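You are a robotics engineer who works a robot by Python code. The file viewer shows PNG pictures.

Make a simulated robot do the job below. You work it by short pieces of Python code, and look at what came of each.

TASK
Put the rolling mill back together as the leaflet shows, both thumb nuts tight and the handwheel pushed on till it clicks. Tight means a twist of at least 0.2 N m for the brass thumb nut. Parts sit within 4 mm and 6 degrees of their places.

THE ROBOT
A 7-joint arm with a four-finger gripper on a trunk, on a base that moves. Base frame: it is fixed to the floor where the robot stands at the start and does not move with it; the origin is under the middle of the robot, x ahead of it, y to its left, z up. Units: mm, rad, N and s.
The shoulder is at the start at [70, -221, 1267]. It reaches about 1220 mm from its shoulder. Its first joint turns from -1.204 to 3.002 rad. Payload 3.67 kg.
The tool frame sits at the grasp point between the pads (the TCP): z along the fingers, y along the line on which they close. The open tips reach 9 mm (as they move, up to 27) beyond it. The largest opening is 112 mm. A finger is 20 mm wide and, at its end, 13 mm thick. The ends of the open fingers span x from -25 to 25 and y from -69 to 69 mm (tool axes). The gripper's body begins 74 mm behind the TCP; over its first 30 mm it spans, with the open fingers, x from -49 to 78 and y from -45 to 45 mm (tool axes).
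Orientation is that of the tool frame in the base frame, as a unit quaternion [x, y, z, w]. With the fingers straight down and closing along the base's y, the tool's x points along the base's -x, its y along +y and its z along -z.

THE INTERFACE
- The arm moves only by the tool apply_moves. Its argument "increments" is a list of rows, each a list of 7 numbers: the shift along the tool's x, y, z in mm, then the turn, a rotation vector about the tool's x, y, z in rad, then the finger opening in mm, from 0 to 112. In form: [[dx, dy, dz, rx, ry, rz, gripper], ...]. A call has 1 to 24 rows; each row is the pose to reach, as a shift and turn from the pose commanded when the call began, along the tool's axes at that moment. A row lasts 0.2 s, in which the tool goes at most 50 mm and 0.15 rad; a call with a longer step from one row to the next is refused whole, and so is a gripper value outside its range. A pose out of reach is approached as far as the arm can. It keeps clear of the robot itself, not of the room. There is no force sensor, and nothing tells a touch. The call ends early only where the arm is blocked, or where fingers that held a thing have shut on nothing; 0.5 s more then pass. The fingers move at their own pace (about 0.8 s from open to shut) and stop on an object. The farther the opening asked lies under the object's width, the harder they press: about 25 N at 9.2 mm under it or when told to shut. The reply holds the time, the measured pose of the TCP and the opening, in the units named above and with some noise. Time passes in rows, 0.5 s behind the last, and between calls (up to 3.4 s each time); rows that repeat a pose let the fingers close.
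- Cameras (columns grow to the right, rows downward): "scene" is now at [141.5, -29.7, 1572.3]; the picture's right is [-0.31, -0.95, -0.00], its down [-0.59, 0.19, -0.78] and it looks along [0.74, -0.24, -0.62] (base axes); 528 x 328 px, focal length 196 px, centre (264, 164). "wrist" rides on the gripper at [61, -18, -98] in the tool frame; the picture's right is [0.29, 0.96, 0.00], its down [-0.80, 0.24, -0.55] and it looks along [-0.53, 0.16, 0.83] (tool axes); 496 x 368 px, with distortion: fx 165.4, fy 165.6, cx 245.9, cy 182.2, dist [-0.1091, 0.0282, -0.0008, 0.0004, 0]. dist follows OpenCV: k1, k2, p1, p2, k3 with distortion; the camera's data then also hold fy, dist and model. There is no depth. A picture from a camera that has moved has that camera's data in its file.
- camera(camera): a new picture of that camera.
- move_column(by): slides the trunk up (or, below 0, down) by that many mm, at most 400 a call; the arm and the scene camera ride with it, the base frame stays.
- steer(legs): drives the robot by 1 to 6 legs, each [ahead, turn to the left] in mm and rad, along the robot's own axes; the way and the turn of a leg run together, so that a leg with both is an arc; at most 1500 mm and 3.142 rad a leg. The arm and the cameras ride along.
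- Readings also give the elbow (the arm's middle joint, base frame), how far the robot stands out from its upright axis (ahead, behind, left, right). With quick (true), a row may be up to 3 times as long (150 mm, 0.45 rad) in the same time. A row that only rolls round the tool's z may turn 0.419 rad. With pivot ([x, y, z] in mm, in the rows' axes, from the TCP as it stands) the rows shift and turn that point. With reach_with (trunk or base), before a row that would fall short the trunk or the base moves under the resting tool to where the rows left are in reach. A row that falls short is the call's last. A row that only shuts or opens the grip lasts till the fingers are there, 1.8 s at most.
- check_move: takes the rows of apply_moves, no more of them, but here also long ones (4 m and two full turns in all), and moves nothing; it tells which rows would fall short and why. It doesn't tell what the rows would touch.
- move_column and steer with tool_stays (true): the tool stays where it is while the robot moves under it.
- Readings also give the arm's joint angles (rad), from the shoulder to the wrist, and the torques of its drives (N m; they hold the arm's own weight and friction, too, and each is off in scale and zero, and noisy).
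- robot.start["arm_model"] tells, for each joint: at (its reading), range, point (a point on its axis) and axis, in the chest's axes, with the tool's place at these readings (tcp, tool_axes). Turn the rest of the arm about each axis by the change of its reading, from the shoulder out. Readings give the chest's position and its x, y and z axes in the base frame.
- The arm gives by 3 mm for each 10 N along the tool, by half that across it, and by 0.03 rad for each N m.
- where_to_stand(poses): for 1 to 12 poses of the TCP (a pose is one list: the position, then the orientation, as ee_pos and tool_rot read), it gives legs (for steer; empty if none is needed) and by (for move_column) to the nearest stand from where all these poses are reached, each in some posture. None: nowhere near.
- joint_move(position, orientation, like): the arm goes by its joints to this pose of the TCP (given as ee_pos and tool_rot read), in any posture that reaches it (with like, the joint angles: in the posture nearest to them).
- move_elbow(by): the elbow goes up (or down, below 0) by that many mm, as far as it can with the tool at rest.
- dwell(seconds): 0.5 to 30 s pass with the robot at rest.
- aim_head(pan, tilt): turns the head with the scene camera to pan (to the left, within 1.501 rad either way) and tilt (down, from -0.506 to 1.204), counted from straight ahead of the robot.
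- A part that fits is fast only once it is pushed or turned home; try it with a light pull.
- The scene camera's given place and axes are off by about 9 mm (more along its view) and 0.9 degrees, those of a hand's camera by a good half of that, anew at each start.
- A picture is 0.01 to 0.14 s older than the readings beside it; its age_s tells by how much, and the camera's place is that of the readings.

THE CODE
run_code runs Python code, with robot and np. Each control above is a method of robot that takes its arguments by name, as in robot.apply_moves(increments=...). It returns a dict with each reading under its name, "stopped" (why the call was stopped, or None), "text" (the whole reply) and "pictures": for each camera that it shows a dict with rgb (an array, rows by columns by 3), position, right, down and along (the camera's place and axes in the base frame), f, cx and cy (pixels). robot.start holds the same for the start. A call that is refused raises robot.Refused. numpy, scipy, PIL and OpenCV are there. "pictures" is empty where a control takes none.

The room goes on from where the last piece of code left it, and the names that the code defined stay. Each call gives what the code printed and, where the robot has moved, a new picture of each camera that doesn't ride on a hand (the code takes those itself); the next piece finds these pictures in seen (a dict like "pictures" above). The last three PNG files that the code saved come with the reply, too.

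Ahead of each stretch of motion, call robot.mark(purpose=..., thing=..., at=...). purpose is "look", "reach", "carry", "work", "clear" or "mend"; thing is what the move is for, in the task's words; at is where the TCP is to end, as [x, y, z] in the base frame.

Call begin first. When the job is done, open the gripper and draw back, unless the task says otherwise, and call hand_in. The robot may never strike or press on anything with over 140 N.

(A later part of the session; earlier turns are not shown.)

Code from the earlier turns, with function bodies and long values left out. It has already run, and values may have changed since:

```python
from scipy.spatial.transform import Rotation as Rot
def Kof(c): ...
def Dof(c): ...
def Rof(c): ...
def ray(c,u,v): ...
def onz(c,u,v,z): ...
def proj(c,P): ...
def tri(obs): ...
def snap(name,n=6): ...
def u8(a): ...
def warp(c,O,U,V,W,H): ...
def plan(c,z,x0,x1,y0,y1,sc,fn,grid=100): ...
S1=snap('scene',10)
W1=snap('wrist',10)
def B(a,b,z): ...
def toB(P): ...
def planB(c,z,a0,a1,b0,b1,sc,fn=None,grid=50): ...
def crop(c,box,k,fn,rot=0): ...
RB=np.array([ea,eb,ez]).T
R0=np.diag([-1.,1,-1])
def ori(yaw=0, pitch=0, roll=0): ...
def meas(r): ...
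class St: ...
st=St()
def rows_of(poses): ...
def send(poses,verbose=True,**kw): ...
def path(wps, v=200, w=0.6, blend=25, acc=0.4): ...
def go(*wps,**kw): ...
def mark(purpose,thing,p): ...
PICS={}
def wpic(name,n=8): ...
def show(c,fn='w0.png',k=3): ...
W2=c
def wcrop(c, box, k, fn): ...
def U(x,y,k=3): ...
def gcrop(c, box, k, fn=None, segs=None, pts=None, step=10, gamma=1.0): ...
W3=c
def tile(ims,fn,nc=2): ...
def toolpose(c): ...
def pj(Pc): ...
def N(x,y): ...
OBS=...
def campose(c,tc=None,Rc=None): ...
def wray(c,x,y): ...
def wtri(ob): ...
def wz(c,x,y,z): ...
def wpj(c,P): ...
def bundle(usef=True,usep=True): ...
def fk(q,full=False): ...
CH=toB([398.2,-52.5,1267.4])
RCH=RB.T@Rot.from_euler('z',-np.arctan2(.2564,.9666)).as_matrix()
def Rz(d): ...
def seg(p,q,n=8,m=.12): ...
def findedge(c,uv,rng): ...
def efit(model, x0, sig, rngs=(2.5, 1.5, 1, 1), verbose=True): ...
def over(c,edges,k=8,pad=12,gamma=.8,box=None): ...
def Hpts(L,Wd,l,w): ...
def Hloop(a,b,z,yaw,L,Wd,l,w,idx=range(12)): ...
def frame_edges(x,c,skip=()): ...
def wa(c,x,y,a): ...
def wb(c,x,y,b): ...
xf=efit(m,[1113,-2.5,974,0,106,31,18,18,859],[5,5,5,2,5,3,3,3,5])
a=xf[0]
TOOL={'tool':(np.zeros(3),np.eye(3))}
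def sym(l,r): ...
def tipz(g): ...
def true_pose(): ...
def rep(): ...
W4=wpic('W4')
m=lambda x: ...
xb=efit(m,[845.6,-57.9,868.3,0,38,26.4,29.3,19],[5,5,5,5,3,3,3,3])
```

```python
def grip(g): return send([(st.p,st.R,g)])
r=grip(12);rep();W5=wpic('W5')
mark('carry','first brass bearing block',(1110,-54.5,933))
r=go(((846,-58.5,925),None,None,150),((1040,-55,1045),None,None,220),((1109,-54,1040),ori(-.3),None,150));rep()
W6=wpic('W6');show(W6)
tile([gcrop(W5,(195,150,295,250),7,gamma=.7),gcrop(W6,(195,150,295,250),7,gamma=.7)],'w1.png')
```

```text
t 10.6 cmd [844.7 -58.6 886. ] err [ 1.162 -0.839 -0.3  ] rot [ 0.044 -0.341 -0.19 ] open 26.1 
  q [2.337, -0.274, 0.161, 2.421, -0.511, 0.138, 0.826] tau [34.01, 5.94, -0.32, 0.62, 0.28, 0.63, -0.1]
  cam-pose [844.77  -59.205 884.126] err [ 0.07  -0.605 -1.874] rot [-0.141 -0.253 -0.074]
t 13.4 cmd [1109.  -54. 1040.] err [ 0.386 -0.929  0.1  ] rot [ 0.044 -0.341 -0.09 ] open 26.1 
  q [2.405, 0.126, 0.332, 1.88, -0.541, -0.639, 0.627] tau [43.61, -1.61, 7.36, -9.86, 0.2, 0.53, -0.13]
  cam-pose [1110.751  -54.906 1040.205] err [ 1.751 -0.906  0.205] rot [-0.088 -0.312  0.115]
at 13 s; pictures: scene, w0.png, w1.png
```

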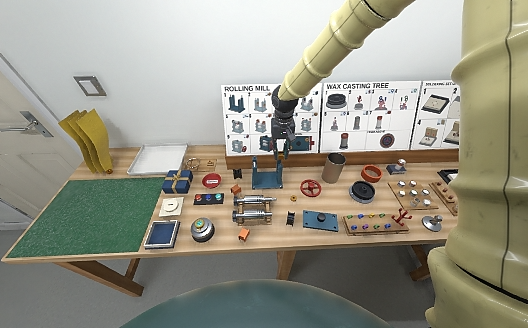

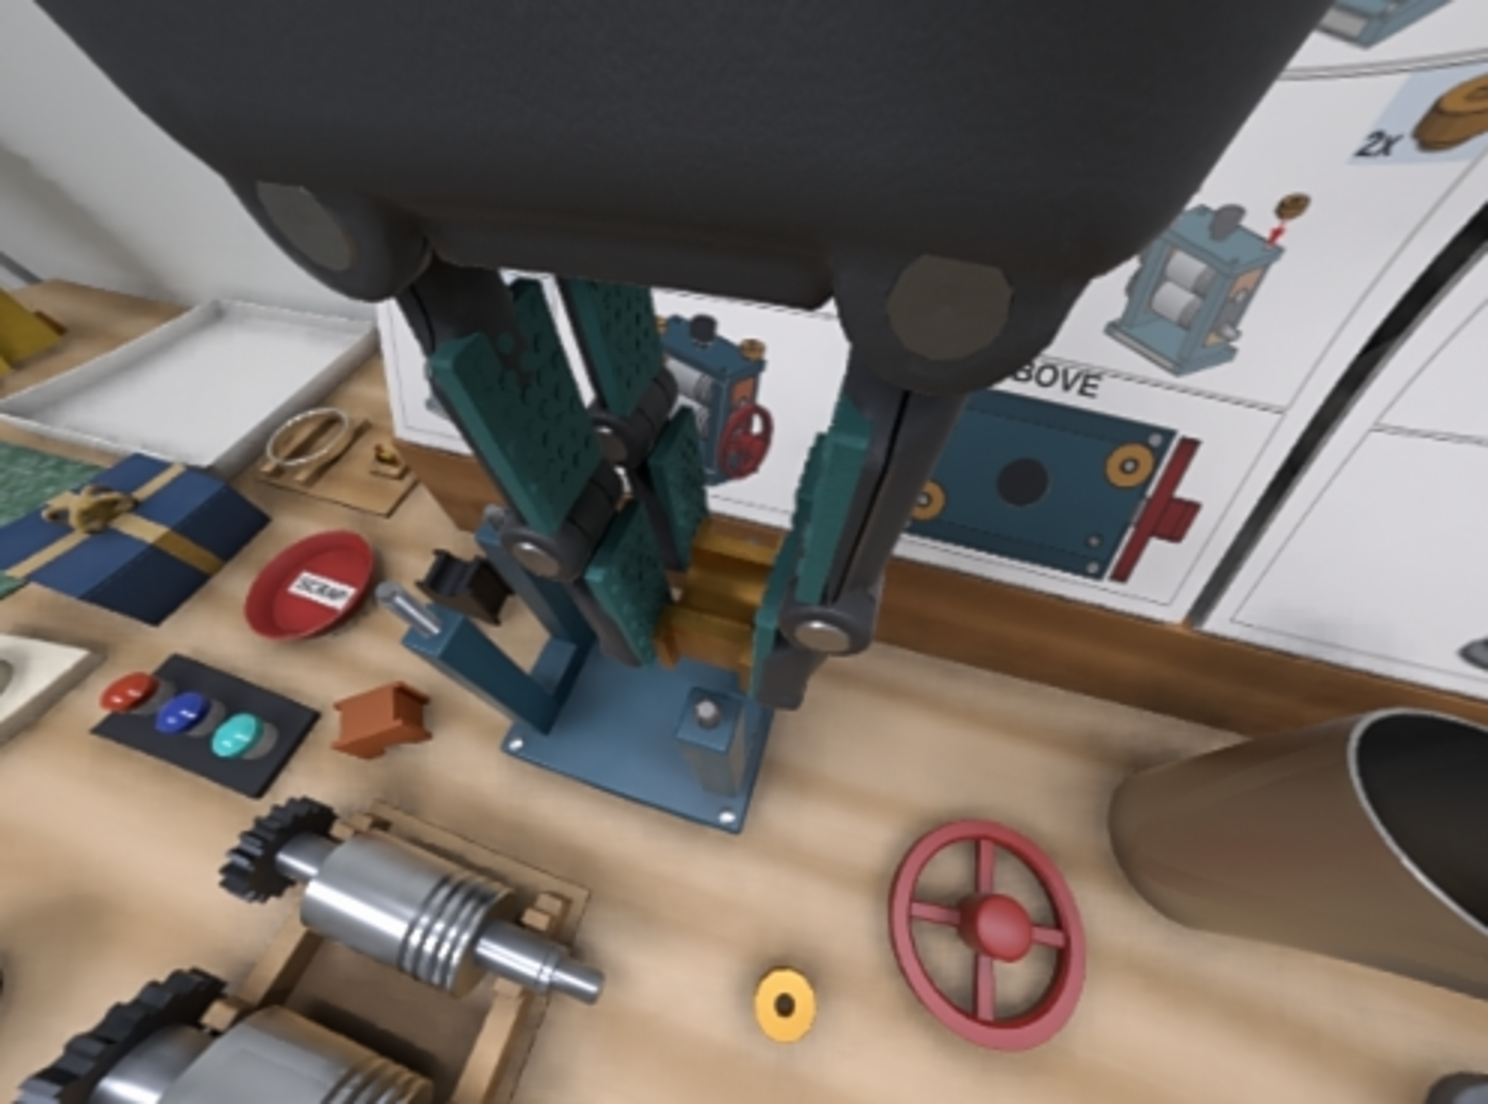

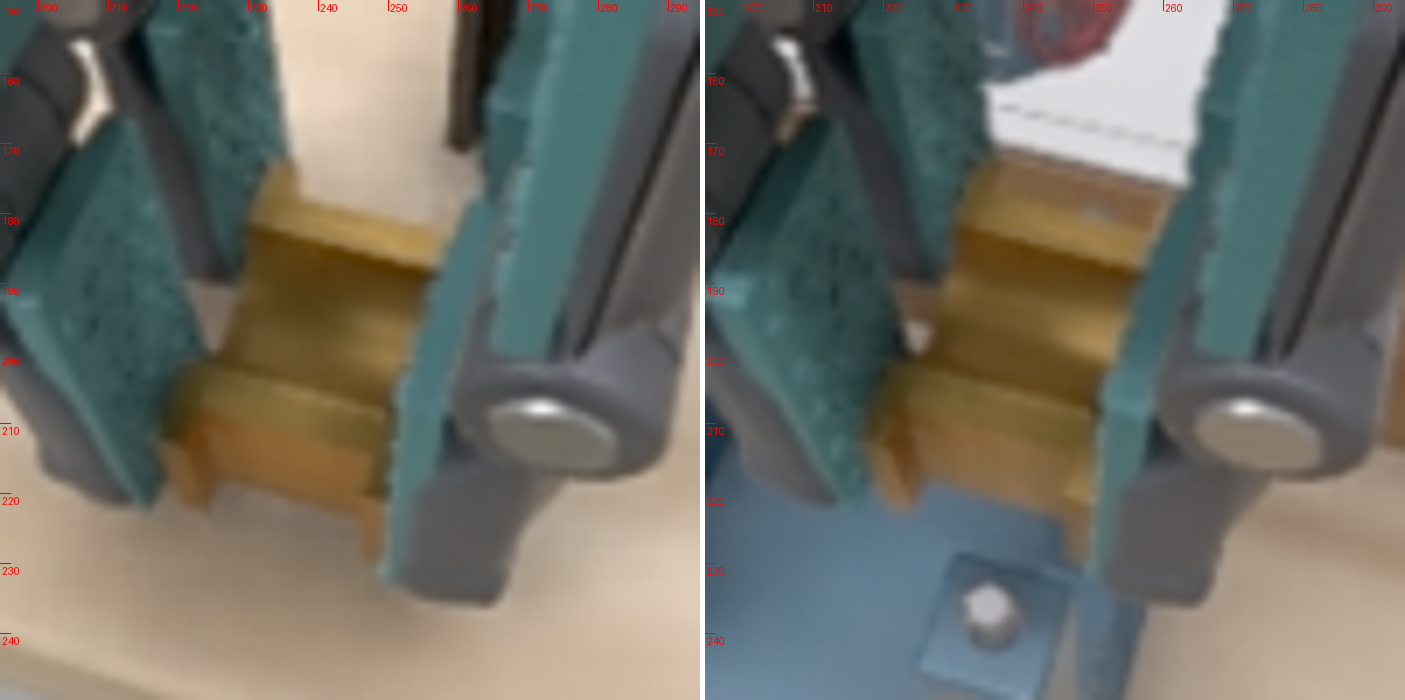

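```python
def fkB(q): P,R=fk(q);return CH+RCH@P,RCH@R
for n,c in PICS.items():
    if n=='W0': continue
    f,R=fkB(c['q']);print(n,'fk-cmd',f-c['cmd'][0],'cam-fk',toolpose(c)[0]-f,'meas-fk',c['meas'][0]-f,'rot cam-fk',np.degrees(Rot.from_matrix(toolpose(c)[1]@R.T).as_rotvec()))
OFF=np.mean([(toolpose(c)[0]+c['meas'][0])/2-fkB(c['q'])[0] for n,c in PICS.items() if n!='W0'],0);print(OFF)
def best(c):
    f,R=fkB(c['q']);p,Rc=toolpose(c)
    c['tool']=(.5*(f+OFF)+.25*p+.25*c['meas'][0],Rot.from_matrix([R,R,Rc,c['meas'][1]]).mean().as_matrix());return c['tool']
for n,c in PICS.items():
    if n!='W0': best(c)
def shift(E,d): return [(c,P-np.array(d)) for c,P in E]
def base_edges(x,c,which='fl',bx=(66,48)):
    a,b,z,yaw,sb,slot,pa,pb,zb=x[:9];T=lambda p:np.array(p,float)@Rz(yaw).T+[a,b,0];w,l=bx
    d={'f':([-l,-w,zb],[-l,w,zb]),'l':([-l,w,zb],[-l+15,w,zb]),'r':([-l,-w,zb],[-l+15,-w,zb]),'R':([-l,-w,zb],[0,-w,zb]),'L':([-l,w,zb],[0,w,zb]),'b':([l,-35,zb],[l,35,zb])}
    return [(c,seg(T(d[k][0]),T(d[k][1]),12 if k in 'fb' else 5)) for k in which]
def m(x):
    return (shift(frame_edges(x,W2,('FLvr','FRvl'))+base_edges(x,W2,'flrb',x[9:11]),x[11:14])
      +shift(frame_edges(x,W1,('RL','RR','FLtf','FLtl','FLtr','tb1','tb2','FLvr','FLvl','FRvl'))+base_edges(x,W1,'f',x[9:11]),x[14:17])
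      +shift(frame_edges(x,W6,('RR','RLtf','RLtr','RLtb1','RLtb2','RLtl','RLvr','FLtl'))+base_edges(x,W6,'flR',x[9:11]),x[17:20]))
xf=efit(m,[1111,-2.4,977,-.3,104.5,30.4,17.5,18,863,67,48]+[0]*9,[5,5,5,2,5,3,3,3,5,5,5]+[.5]*9)
tile([over(W2,m(xf),8),over(W6,m(xf),7)],'w0.png',1)
```

```text
W1 fk-cmd [ 0.897 -1.429  1.562] cam-fk [ 0.007  1.101 -1.361] meas-fk [-0.354  2.299 -1.162] rot cam-fk [-0.059  0.027  0.092]
W2 fk-cmd [ 0.687 -2.617  0.818] cam-fk [-0.317  1.423  0.02 ] meas-fk [-0.839  1.382  0.182] rot cam-fk [-0.094 -0.004  0.034]
W3 fk-cmd [ 2.197  0.355 -0.682] cam-fk [-0.252  0.892 -0.076] meas-fk [-1.476 -1.461 -1.118] rot cam-fk [-0.051  0.072  0.08 ]
W4 fk-cmd [ 1.532 -0.891  0.258] cam-fk [ 1.096  1.023 -1.056] meas-fk [ 0.384 -0.057  0.342] rot cam-fk [0.057 0.062 0.107]
W5 fk-cmd [ 0.497 -0.996  0.296] cam-fk [-0.427  0.391 -2.17 ] meas-fk [ 0.664  0.157 -0.596] rot cam-fk [-0.067 -0.013  0.11 ]
W6 fk-cmd [ 0.49  -0.964  1.191] cam-fk [ 1.261  0.058 -0.986] meas-fk [-0.103  0.035 -1.091] rot cam-fk [-0.127  0.023  0.158]
[-0.03   0.604 -0.756]
fit [1110.131   -2.426  977.206   -0.329  105.053   30.877   16.689   18.014  862.874   68.359   47.858   -0.565    0.34     0.278    1.152   -0.263    0.24
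   -0.077   -0.049   -1.168] 
 sd [0.612 0.389 0.91  0.063 0.525 0.28  0.169 0.164 1.394 0.375 0.288 0.618 0.394 0.552 0.561 0.514 0.544 0.454 0.436 0.663] rms px 0.4
at 13 s; pictures: w0.png
```

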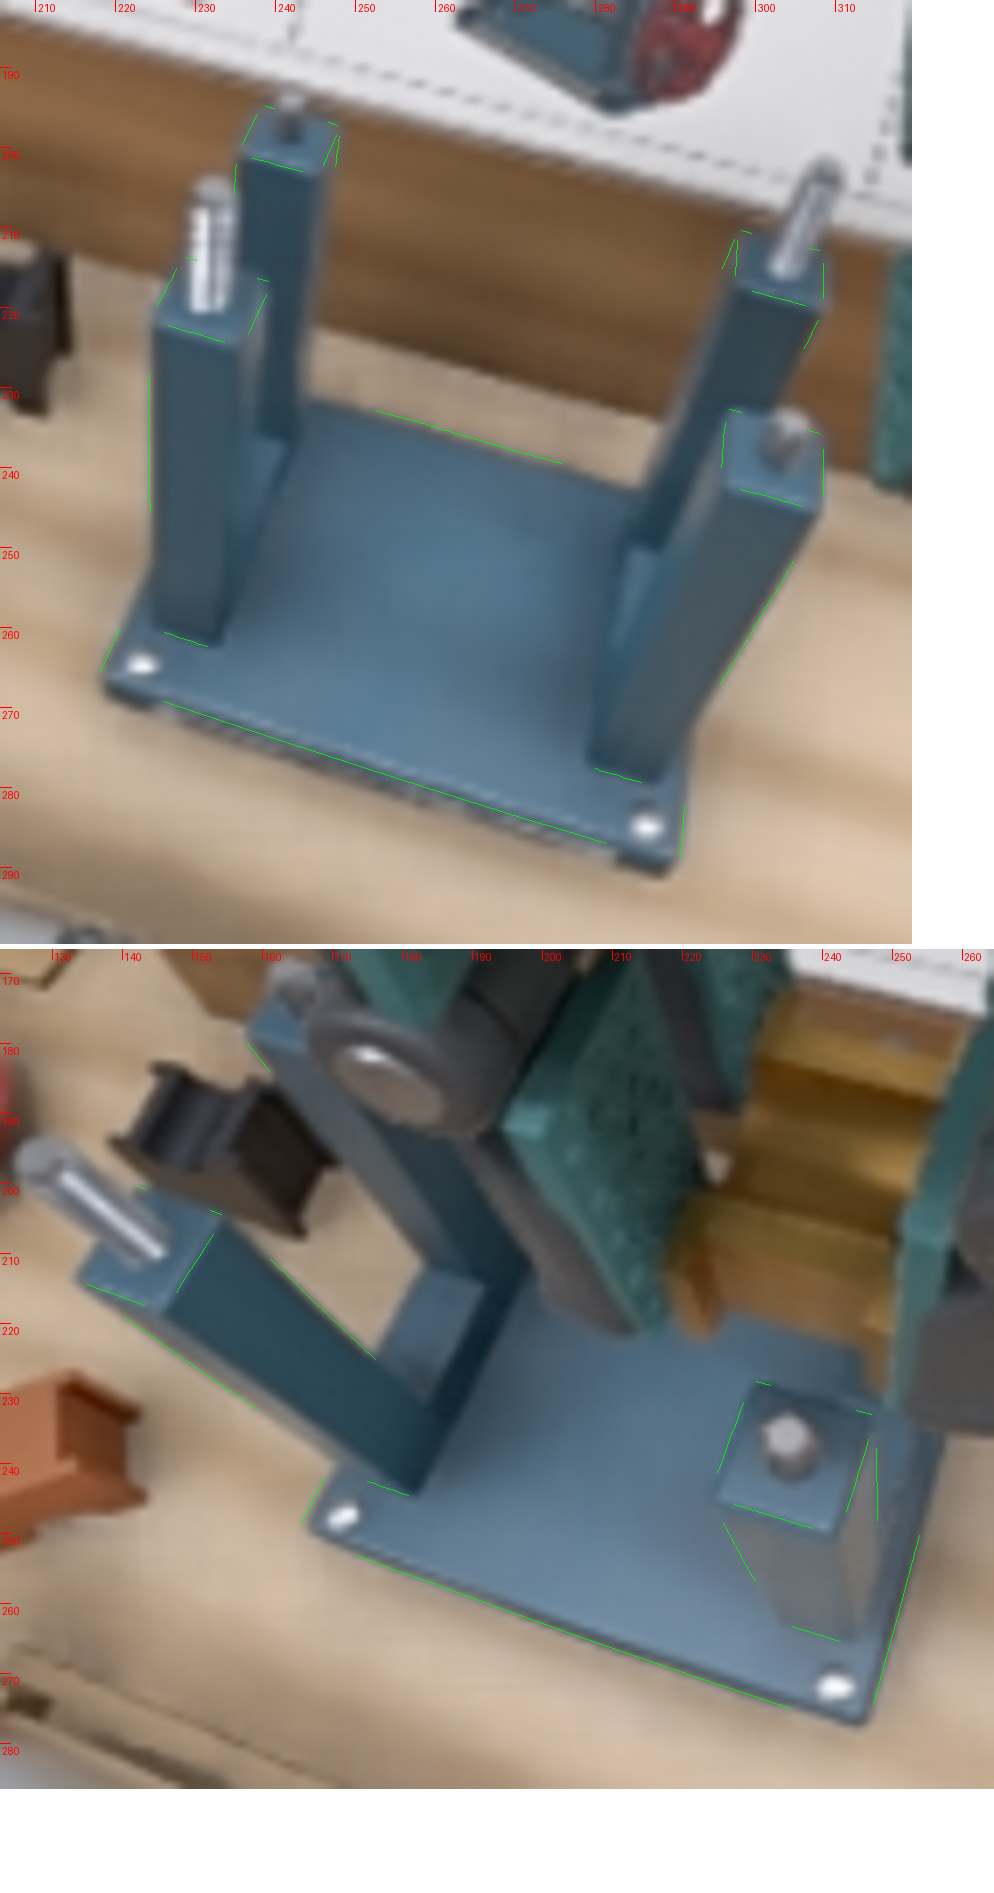

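```python
def m(x):
    return (shift(frame_edges(x,W2,('FLvr','FRvl')),x[9:12])
      +shift(frame_edges(x,W1,('RL','RR','FLtf','FLtl','FLtr','tb1','tb2','FLvr','FLvl','FRvl')),x[12:15])
      +shift(frame_edges(x,W6,('RR','RLtf','RLtr','RLtb1','RLtb2','RLtl','RLvr','FLtl')),x[15:18]))
xf=efit(m,[1111,-2.4,977,-.3,104.5,30.4,17.5,18,863]+[0]*9,[5,5,5,2,5,3,3,3,5]+[.4]*9)
def held_edges(c,x,h=18,dims=(38,26,29.3,18.8),top=True,rear=True):
    # x: block top centre and yaw, pitch in 'upright hand' axes (ahead, left, up from the TCP)
    p,R=c['tool'];M=R@R0;Rb=Rz(x[3])@Rot.from_euler('y',x[4],degrees=True).as_matrix();T=lambda v:p+M@(Rb@np.array(v,float)+x[:3]);L,Wd,l,w=np.array(dims)/2
    E=[([-l,-w,0],[-l,w,0]),([-l,-w,-h],[-l,w,-h]),([-L,Wd,0],[-L,Wd,-h]),([-L,Wd,-h],[-L,w,-h]),([-L,w,-h],[-l,w,-h]),([-L,-w,-h],[-l,-w,-h])]
    if rear: E+=[([l,-w+3,0],[l,w,0]),([9,Wd,0],[L,Wd,0])]
    if top: E+=[([9.2,-w+3,0],[9.2,w,0]),([-9.2,-w+3,0],[-9.2,w,0])]
    return [(c,seg(T(a),T(b),8 if np.linalg.norm(np.subtract(a,b))>8 else 3,.15 if np.linalg.norm(np.subtract(a,b))>8 else .3)) for a,b in E]
mh=lambda x:held_edges(W5,x)+held_edges(W6,x,rear=False)
xh=efit(mh,[0,.5,-17.4,0,0],[3,3,.3,1,.3])
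p,R=W6['tool'];blk=p+R@R0@(xh[:3]+[0,0,-18]);slotR=np.array([xf[0],xf[1],xf[2]])+Rz(xf[3])@[0,-xf[4]/2,0]-xf[15:18]
print('block bottom',blk,'slot',slotR,'tool',p,np.degrees(Rot.from_matrix(R@R0).as_rotvec()))
tile([over(W5,mh(xh),10),gcrop(W6,(215,215,260,270),14)],'w0.png')
print(wa(W6,187.3,213.2,xf[0]+15.3))
```

```text
fit [1110.098   -2.433  977.377   -0.302  104.966   31.023   16.803   17.959  864.286   -0.129    0.349    0.083    0.583   -0.196    0.405   -0.233   -0.089
   -1.102] 
 sd [0.564 0.343 0.738 0.065 0.434 0.259 0.169 0.155 1.155 0.369 0.349 0.387 0.43  0.413 0.589 0.394 0.362 0.572] rms px 0.34
fit [ -1.206  -0.164 -16.304   0.523   1.004] 
 sd [0.176 0.149 0.364 0.288 0.338] rms px 0.22
block bottom [1108.756  -54.792 1005.983] slot [1110.054  -54.826  978.479] tool [1109.764  -54.639 1040.293] [ 0.009 -0.331 -0.316]
[1125.398   49.672  884.487]
at 13 s; pictures: w0.png
```

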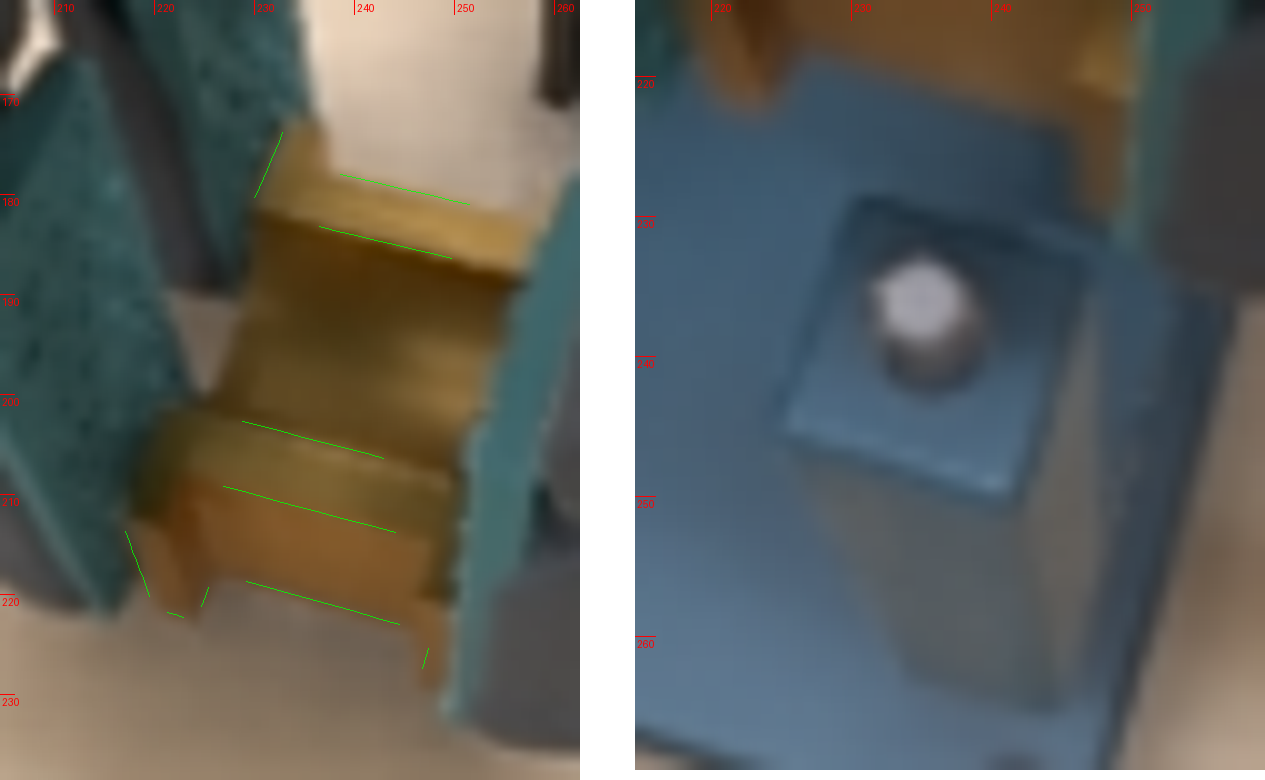

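```python
XF=xf[:9].copy()
def slot(sg,x=None): x=XF if x is None else x;return np.array(x[:3])+Rz(x[3])@[0,sg*XF[4]/2,0]
def frame_in(c,skip,x0=None,sig=(2,2,1.,.15),rngs=(2.5,1.5,1,1)):
    m=lambda x:frame_edges(np.r_[x,XF[4:]],c,skip);x=efit(m,XF[:4] if x0 is None else x0,sig,rngs);return x,m(x)
def wp(name):
    c=wpic(name);p,R=best(c);print(name,'tool',p,'err',p-st.p,'rot',np.degrees(Rot.from_matrix(R@st.R.T).as_rotvec()));return c
r=go(((1110,-54,1015.5),ori(-.4,-.2),None,60))
c=W7=wp('W7')
SKR=('RR','RL','FLtl')
x,E=frame_in(c,SKR)
xh=efit(lambda x:held_edges(c,x,rear=False),xh,[3,3,.2,1,.3])
p,R=c['tool'];print('slot - block bottom',slot(-1,x)-(p+R@R0@(xh[:3]+[0,0,-18])))
over(c,E+held_edges(c,xh),9).save('w0.png')
```

```text
t 14.9 cmd [1110.   -54.  1015.5] err [ 1.532 -1.596  0.4  ] rot [0.085 0.042 0.124] open 26.1 
  q [2.365, 0.113, 0.321, 1.869, -0.543, -0.614, 0.625] tau [44.06, -0.56, 6.84, -9.52, 0.41, 0.45, -0.09]
W7 tool [1111.204  -54.956 1015.797] err [ 1.204 -0.956  0.297] rot [-0.021  0.025  0.112]
fit [1109.692   -3.157  978.261   -0.303] 
 sd [0.082 0.114 0.247 0.069] rms px 0.25
fit [ -1.162  -0.238 -16.286   0.152   1.227] 
 sd [0.106 0.217 0.19  0.6   0.315] rms px 0.23
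slot - block bottom [-0.492 -0.439 -3.256]
at 15 s; pictures: scene, w0.png
```

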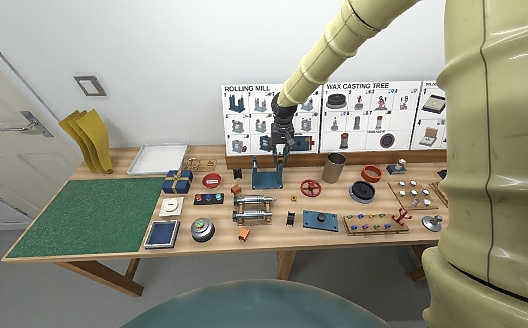

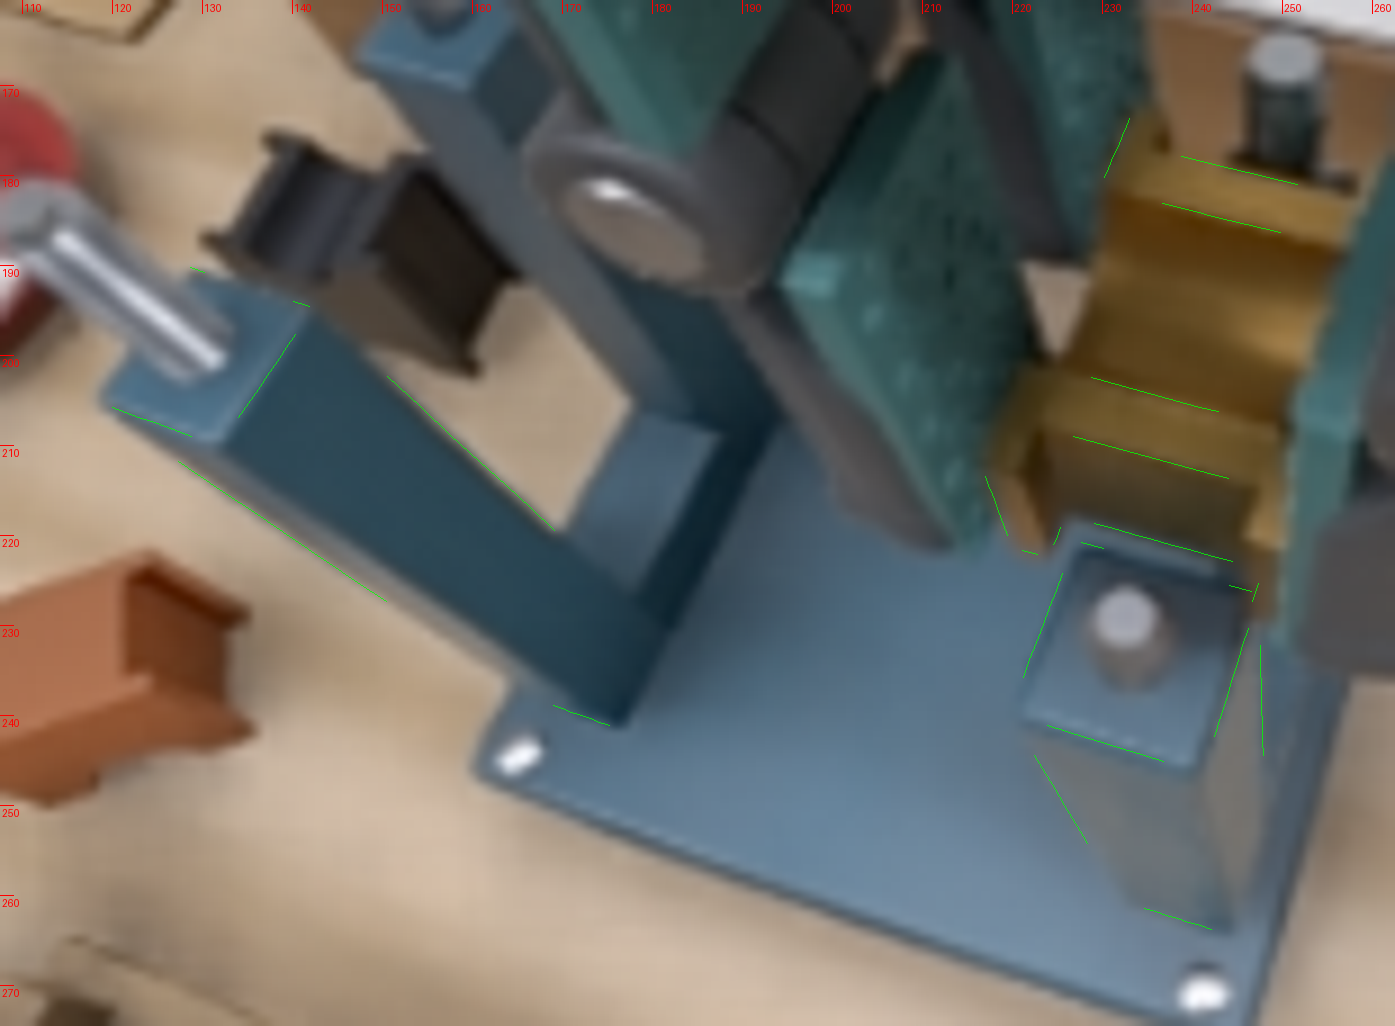

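```python
print('RR stud',wtri({'W7':(250.2,166.6),'W2':(308.7,203.3)}),'FL stud',wtri({'W7':(112,185.2),'W6':(128.5,196.4),'W2':(232.3,205.8)}),'pin',wtri({'W7':(232.6,229),'W2':(304.2,234.8)}))
r=go(((1109.6,-54.4,1006.5),None,None,25))
c=wp('W8');x,E=frame_in(c,SKR)
xh2=efit(lambda x:held_edges(c,x,rear=False)[:1]+held_edges(c,x,rear=False)[-2:],xh,[.01,.01,3,.01,.01])
over(c,E+held_edges(c,xh),7).save('w0.png')
```

```text
RR stud [1133.654  -55.558 1005.025] FL stud [1086.685   50.331 1004.609] pin [1086.121  -54.955  986.922]
t 15.9 cmd [1109.6  -54.4 1006.5] err [ 1.899 -0.687 -0.3  ] rot [0.07  0.156 0.124] open 26.1 
  q [2.353, 0.108, 0.316, 1.868, -0.545, -0.6, 0.627] tau [44.94, -1.39, 6.14, -8.76, 0.12, 0.56, 0.03]
W8 tool [1111.355  -55.07  1006.303] err [ 1.755 -0.67  -0.197] rot [-0.018  0.081  0.107]
fit [1110.163   -2.992  978.04    -0.344] 
 sd [0.08  0.11  0.222 0.068] rms px 0.28
fit [ -1.162  -0.238 -16.29    0.152   1.226] 
 sd [0.01  0.01  0.152 0.01  0.01 ] rms px 0.14
at 16 s; pictures: scene, w0.png
```

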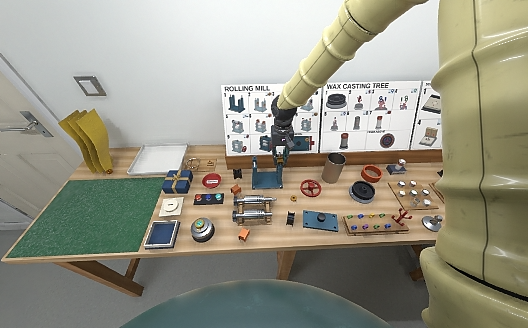

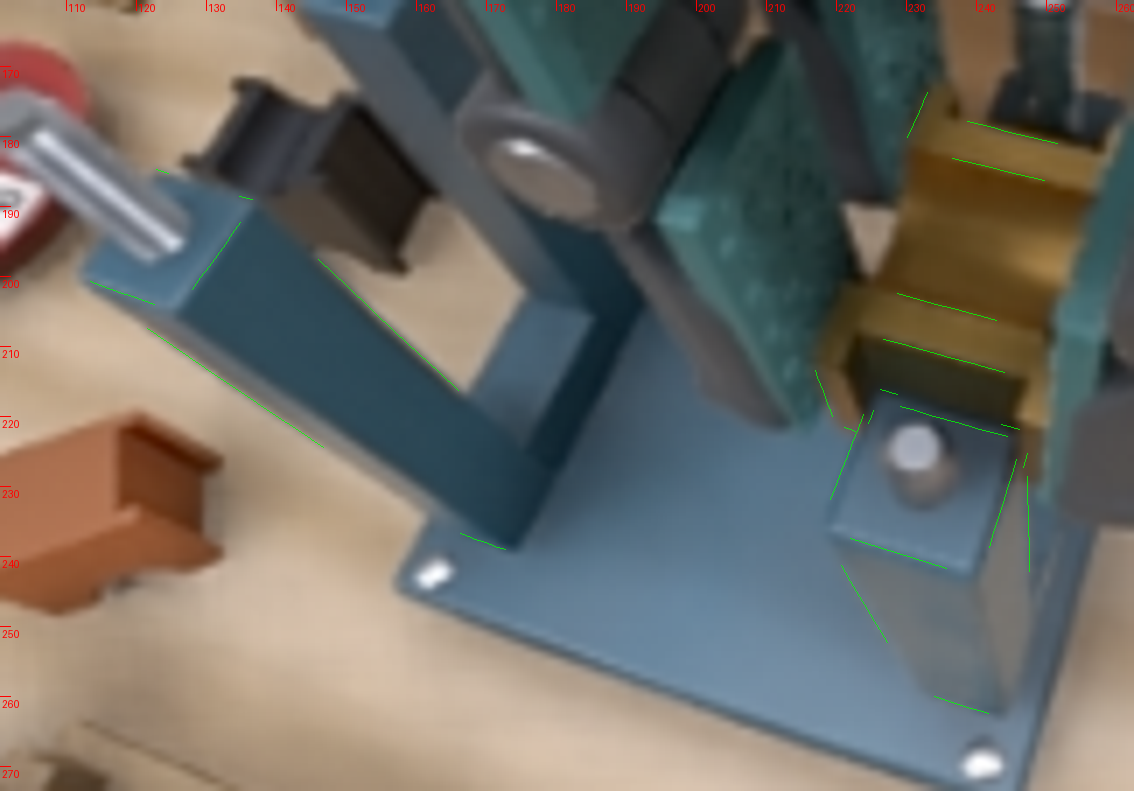

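```python
r=go(((1109.4,-54.5,933),None,None,70))
c=wp('W9');show(c,'w0.png',2)
mark('clear','first brass bearing block',(1109.4,-54.5,1050))
r=grip(36)
c=wp('W10');show(c,'w1.png',2)
r=go(((1109.4,-54.5,1045),None,None,150))
c=wp('W11');show(c,'w2.png',3)
```

```text
t 17.8 cmd [1109.4  -54.5  933. ] err [ 0.457 -1.028  1.5  ] rot [0.07  0.156 0.124] open 26.1 
  q [2.246, 0.073, 0.284, 1.848, -0.576, -0.499, 0.653] tau [46.64, -0.77, 6.51, -7.85, 0.35, 0.37, -0.2]
W9 tool [1110.439  -55.114  934.861] err [ 1.039 -0.614  1.861] rot [0.052 0.065 0.107]
t 18.3 cmd [1109.4  -54.5  933. ] err [1.138 0.294 2.1  ] rot [0.07  0.156 0.124] open 36.0 
  q [2.244, 0.072, 0.284, 1.847, -0.576, -0.501, 0.653] tau [45.66, -0.4, 5.37, -6.41, 0.28, 0.53, -0.04]
W10 tool [1110.081  -54.75   934.49 ] err [ 0.681 -0.25   1.49 ] rot [0.018 0.103 0.125]
t 19.8 cmd [1109.4  -54.5 1045. ] err [-1.349  1.076  0.   ] rot [0.085 0.042 0.124] open 36.0 
  q [2.41, 0.133, 0.337, 1.88, -0.538, -0.656, 0.623] tau [42.13, -0.35, 7.26, -9.18, 0.42, 0.46, -0.11]
W11 tool [1107.828  -54.644 1044.92 ] err [-1.572 -0.144 -0.08 ] rot [0.025 0.026 0.143]
at 20 s; pictures: scene, w0.png, w1.png, w2.png
```

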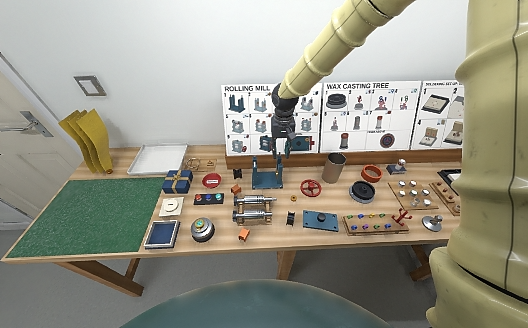

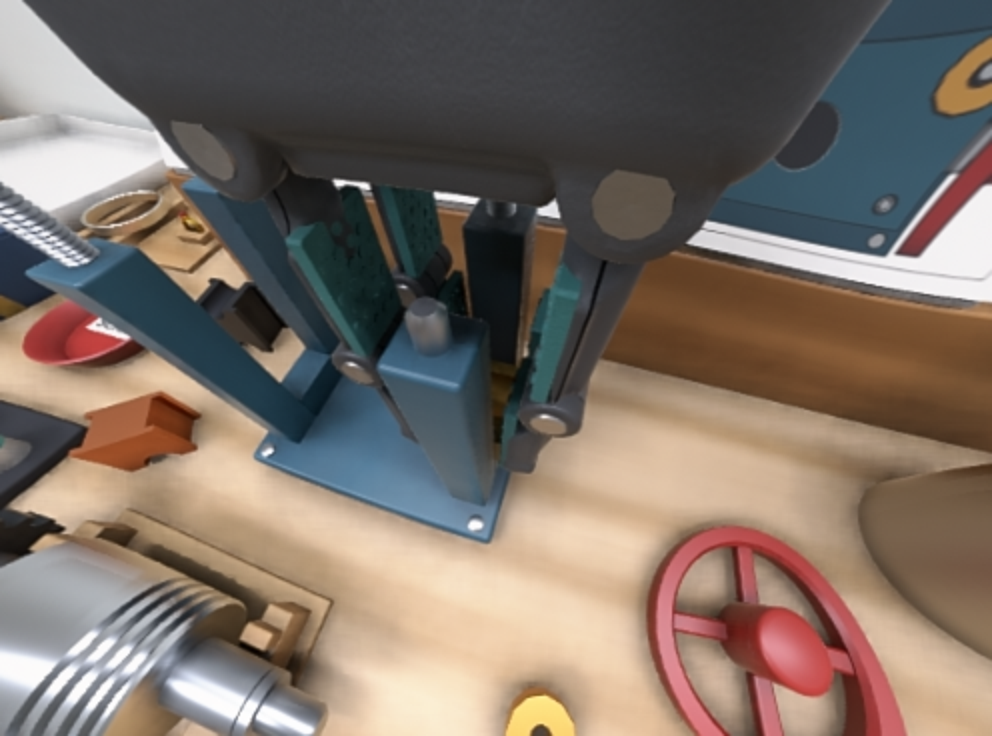

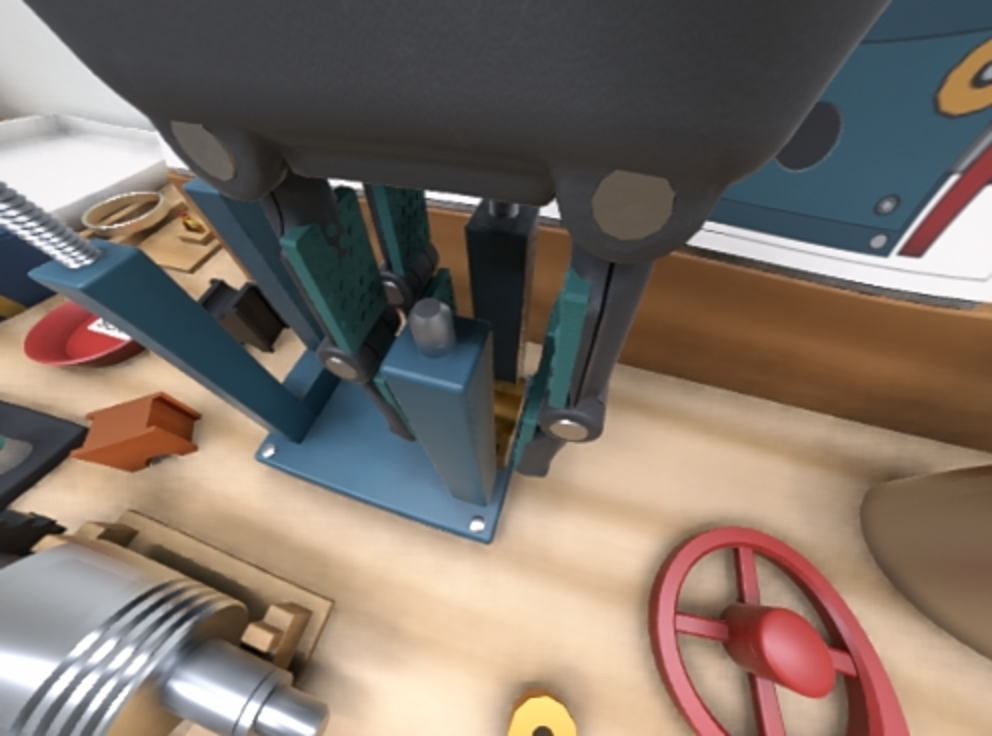

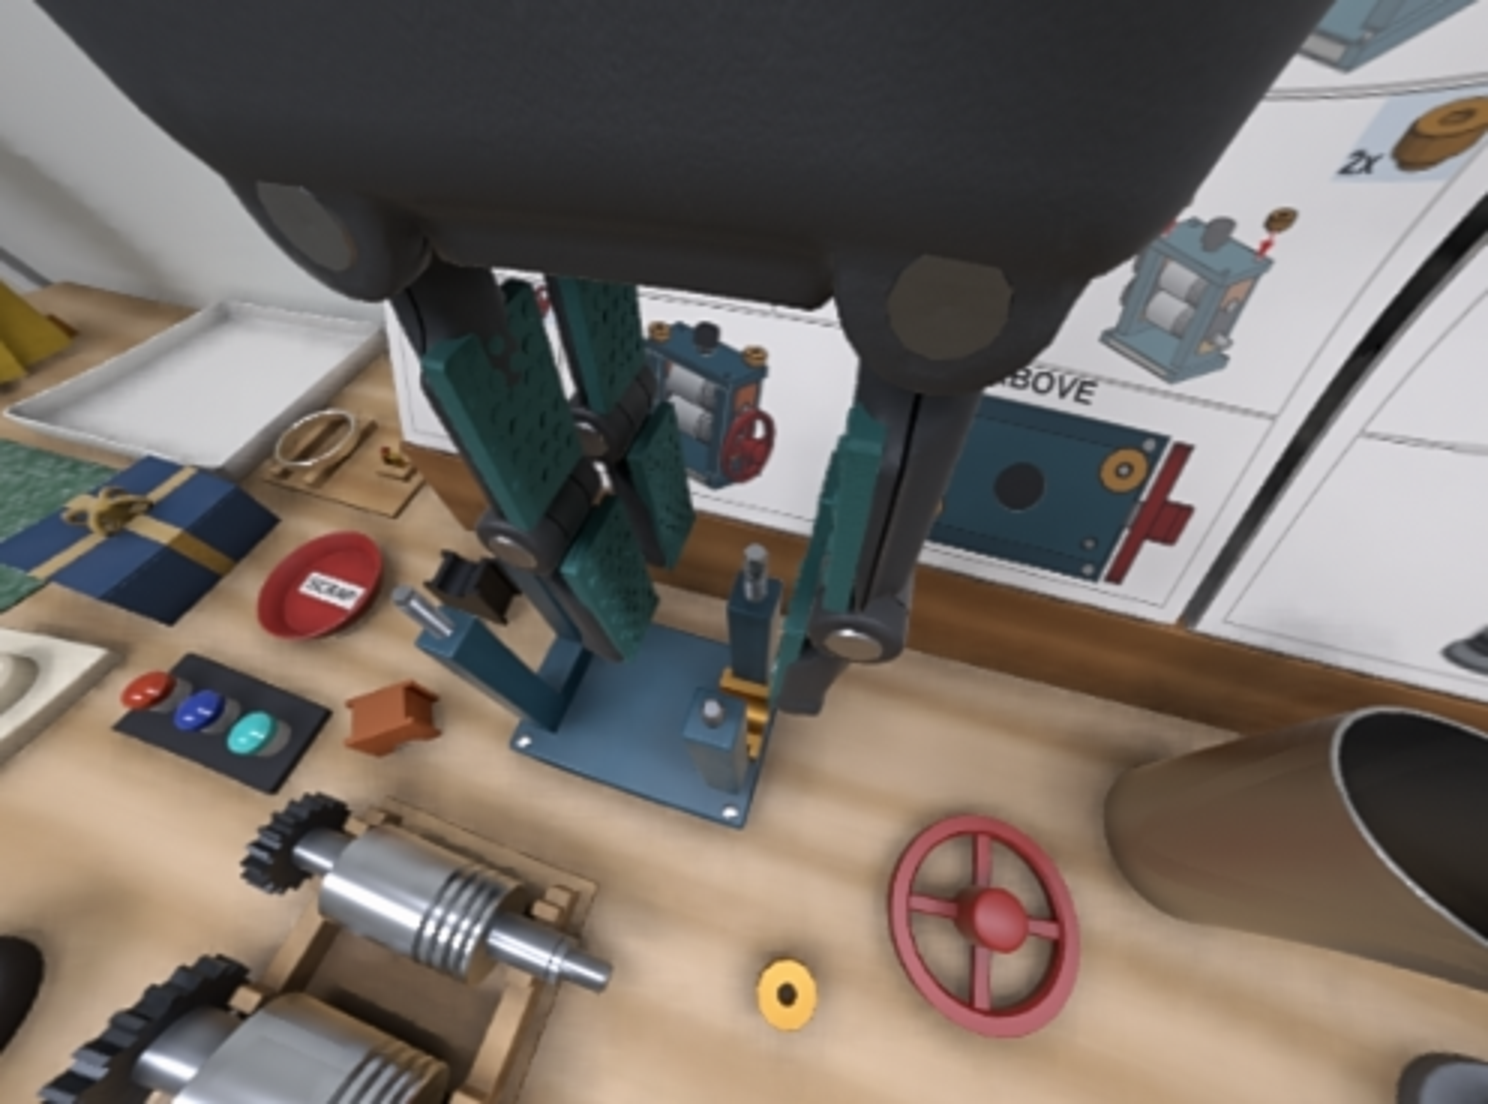

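```python
W11=c
tile([gcrop(W11,(0,80,50,135),12,gamma=.7),gcrop(W11,(220,205,275,260),12),gcrop(W2,(0,55,110,170),6),gcrop(W1,(50,60,130,140),8)],'w0.png')
crop(S1,(50,100,140,190),10,'s0.png')
print(wa(W11,*N(750,679),1125.5))
```

```text
[1125.5    -56.342  903.781]
at 20 s; pictures: w0.png, s0.png
```

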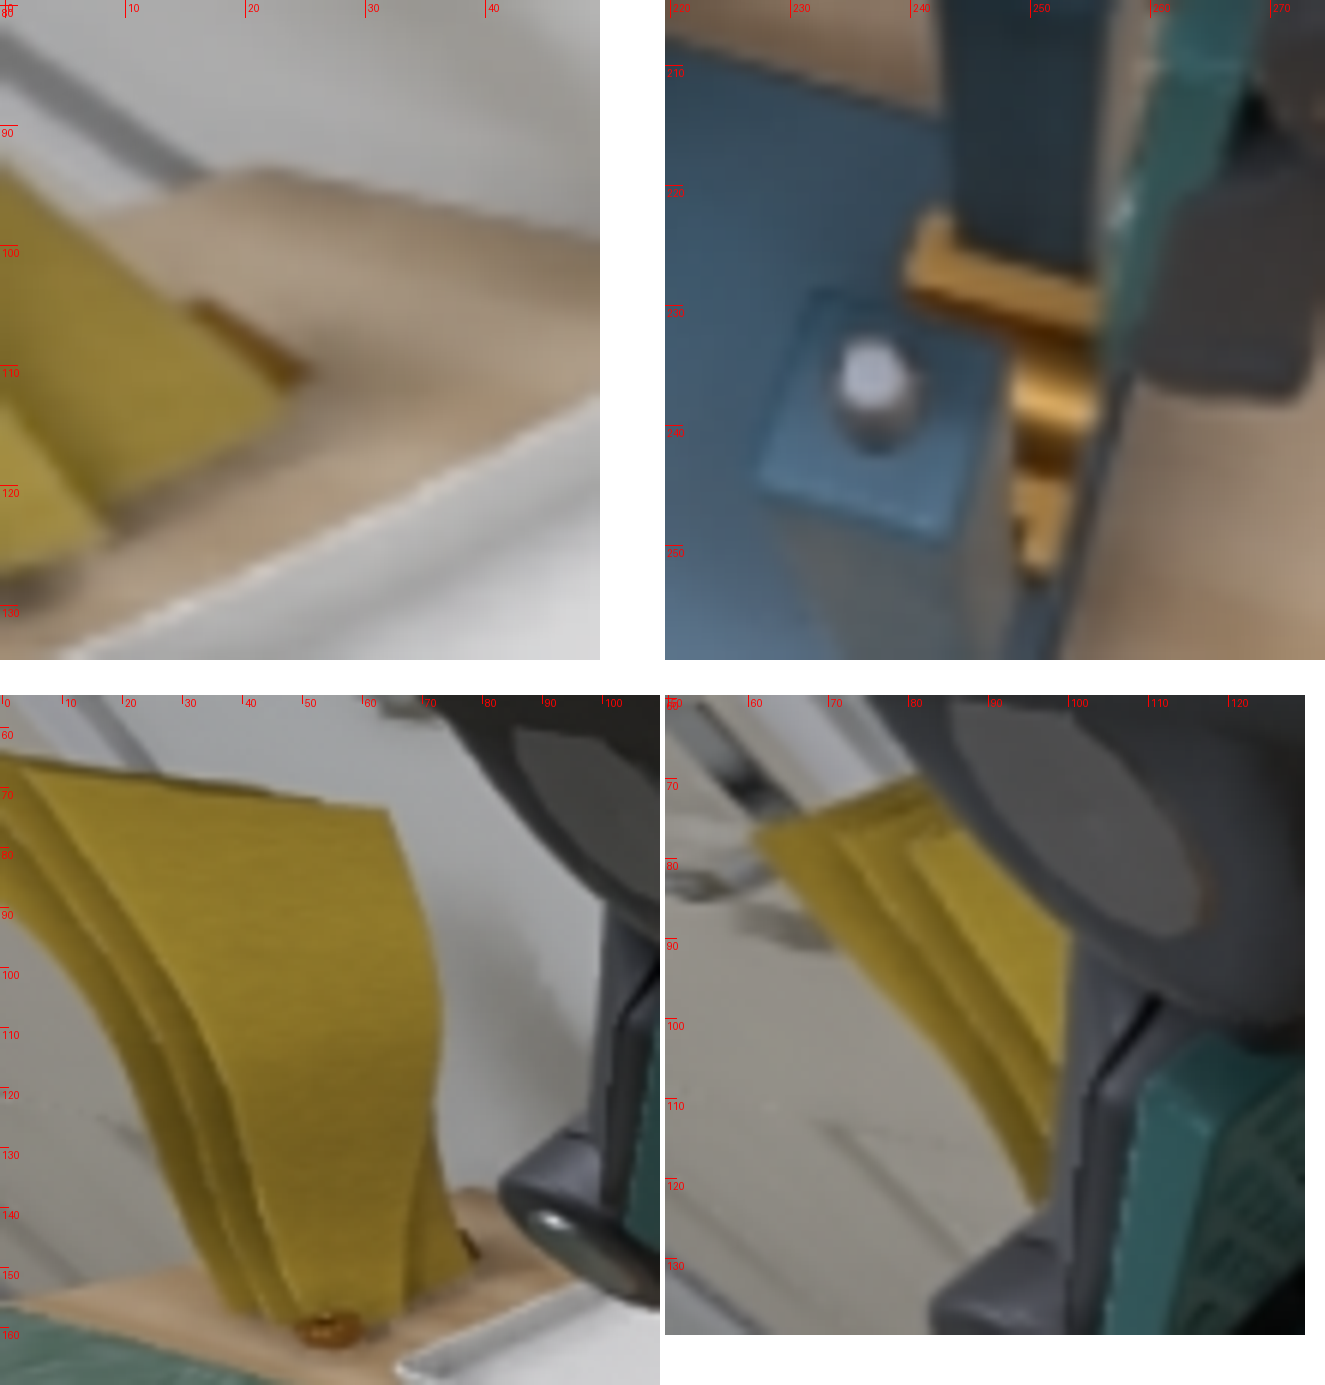

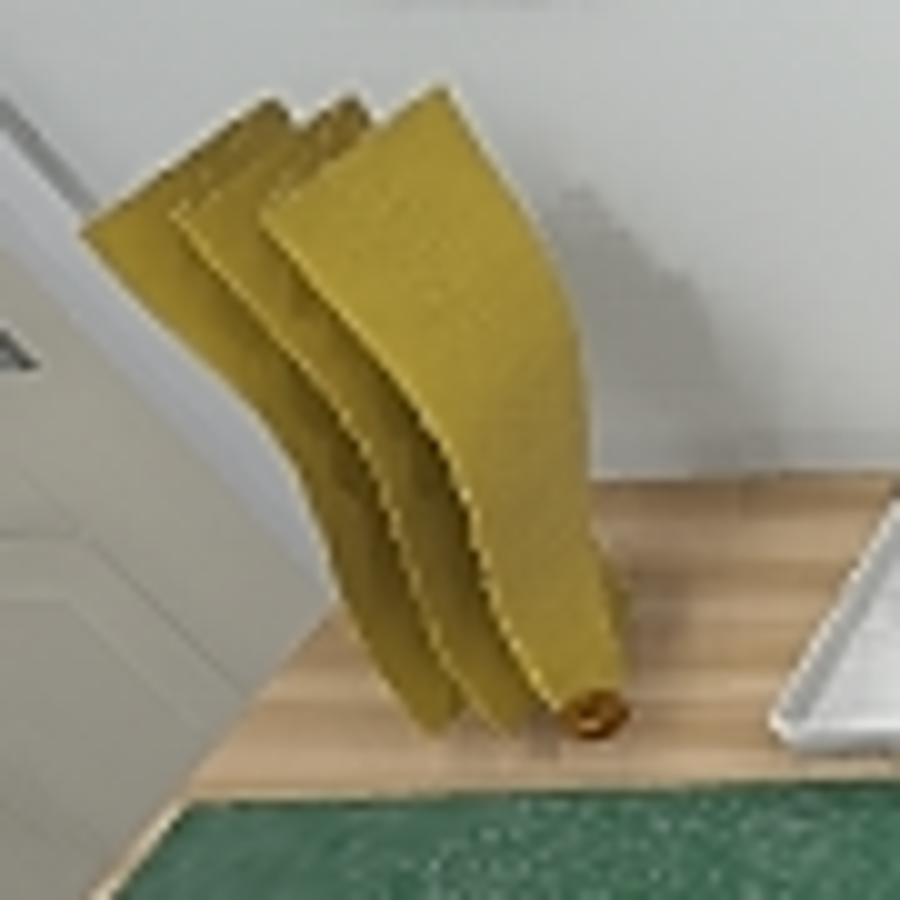

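```python
def sray(c,u,v): o,d=ray(c,u,v);return toB(o),toB(d)
def rtri(rs):
    A=np.zeros((3,3));b=np.zeros(3)
    for o,d in rs: M=np.eye(3)-np.outer(d,d);A+=M;b+=M@o
    P=np.linalg.solve(A,b);return P,[round(float(np.linalg.norm(np.cross(P-o,d))),1) for o,d in rs]
sc=lambda X,Y:(50+(X+.5)/10-.5,100+(Y+.5)/10-.5)
print('top rear right',rtri([sray(S1,*sc(443,84)),wray(W2,64.2,73.7)]))
print('top front right',rtri([sray(S1,*sc(260,213)),wray(W1,79.8,78.7)]))
print('top front left',rtri([sray(S1,*sc(80,233)),wray(W1,60,76.7)]))
print('foot R rear',wz(W2,67,157,850),wz(W11,9,125,850),'foot rear2',wz(W2,78.5,150,850),wz(W11,24,113.8,850),'front R',wz(W2,49.5,159,850),wz(W2,46,160,850),'front L',wz(W2,39,158,850))
print('hidden',wz(W11,26,111,850),wz(W2,80,148,850),wz(W11,16.5,104.2,868),wz(W2,77,143.5,868))
print('bench corner',wz(W11,20,93.5,850),wz(W11,49,99.5,850))
print('tray',wz(W11,*N(3,413),865),wz(W11,*N(215,303),865),wz(W11,*N(228,472),865),rtri([wray(W11,*N(3,413)),wray(W2,*N(197,501))]))
print('nut',wz(W2,54.1,158.6,860),wz(W2,55,163.7,850))
def pose7(p,R): return [*map(float,B(*p)),*map(float,Rot.from_matrix(RB@R).as_quat())]
ps=[pose7((1325,835,885),ori(0)),pose7((1325,835,1050),ori(0)),pose7((1205,756,880),ori(0)),pose7((1110,0,1050),ori(0)),pose7((900,-185,890),ori(0)),pose7((1055,-193,890),ori(0)),pose7((850,100,890),ori(0))]
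print(robot.where_to_stand(poses=ps)['text'])
```

```text
top rear right (array([1376.377,  778.424, 1100.184]), [0.6, 0.6])
top front right (array([1275.316,  800.312, 1096.819]), [1.4, 1.4])
top front left (array([1266.474,  867.52 , 1096.55 ]), [0.3, 0.3])
foot R rear [1242.439  758.636  850.   ] [1234.672  747.141  850.   ] foot rear2 [1296.898  780.129  850.   ] [1291.773  774.805  850.   ] front R [1209.908  792.795  850.   ] [1201.108  794.102  850.   ] front L [1201.376  827.804  850.   ]
hidden [1305.744  786.484  850.   ] [1311.25   792.905  850.   ] [1309.174  795.384  868.   ] [1312.516  798.823  868.   ]
bench corner [1383.805  920.086  850.   ] [1385.308  793.456  850.   ]
tray [1180.02   662.243  865.   ] [1383.529  666.207  865.   ] [1178.481  409.406  865.   ] (array([1176.481,  641.431,  873.237]), [0.5, 0.5])
nut [1208.615  758.849  860.   ] [1196.18  742.39  850.  ]
legs: [[0.0, 1.211], [640.8, 0.0], [0.0, -1.211]]
by: 0.0
at 20 s; pictures: scene
```

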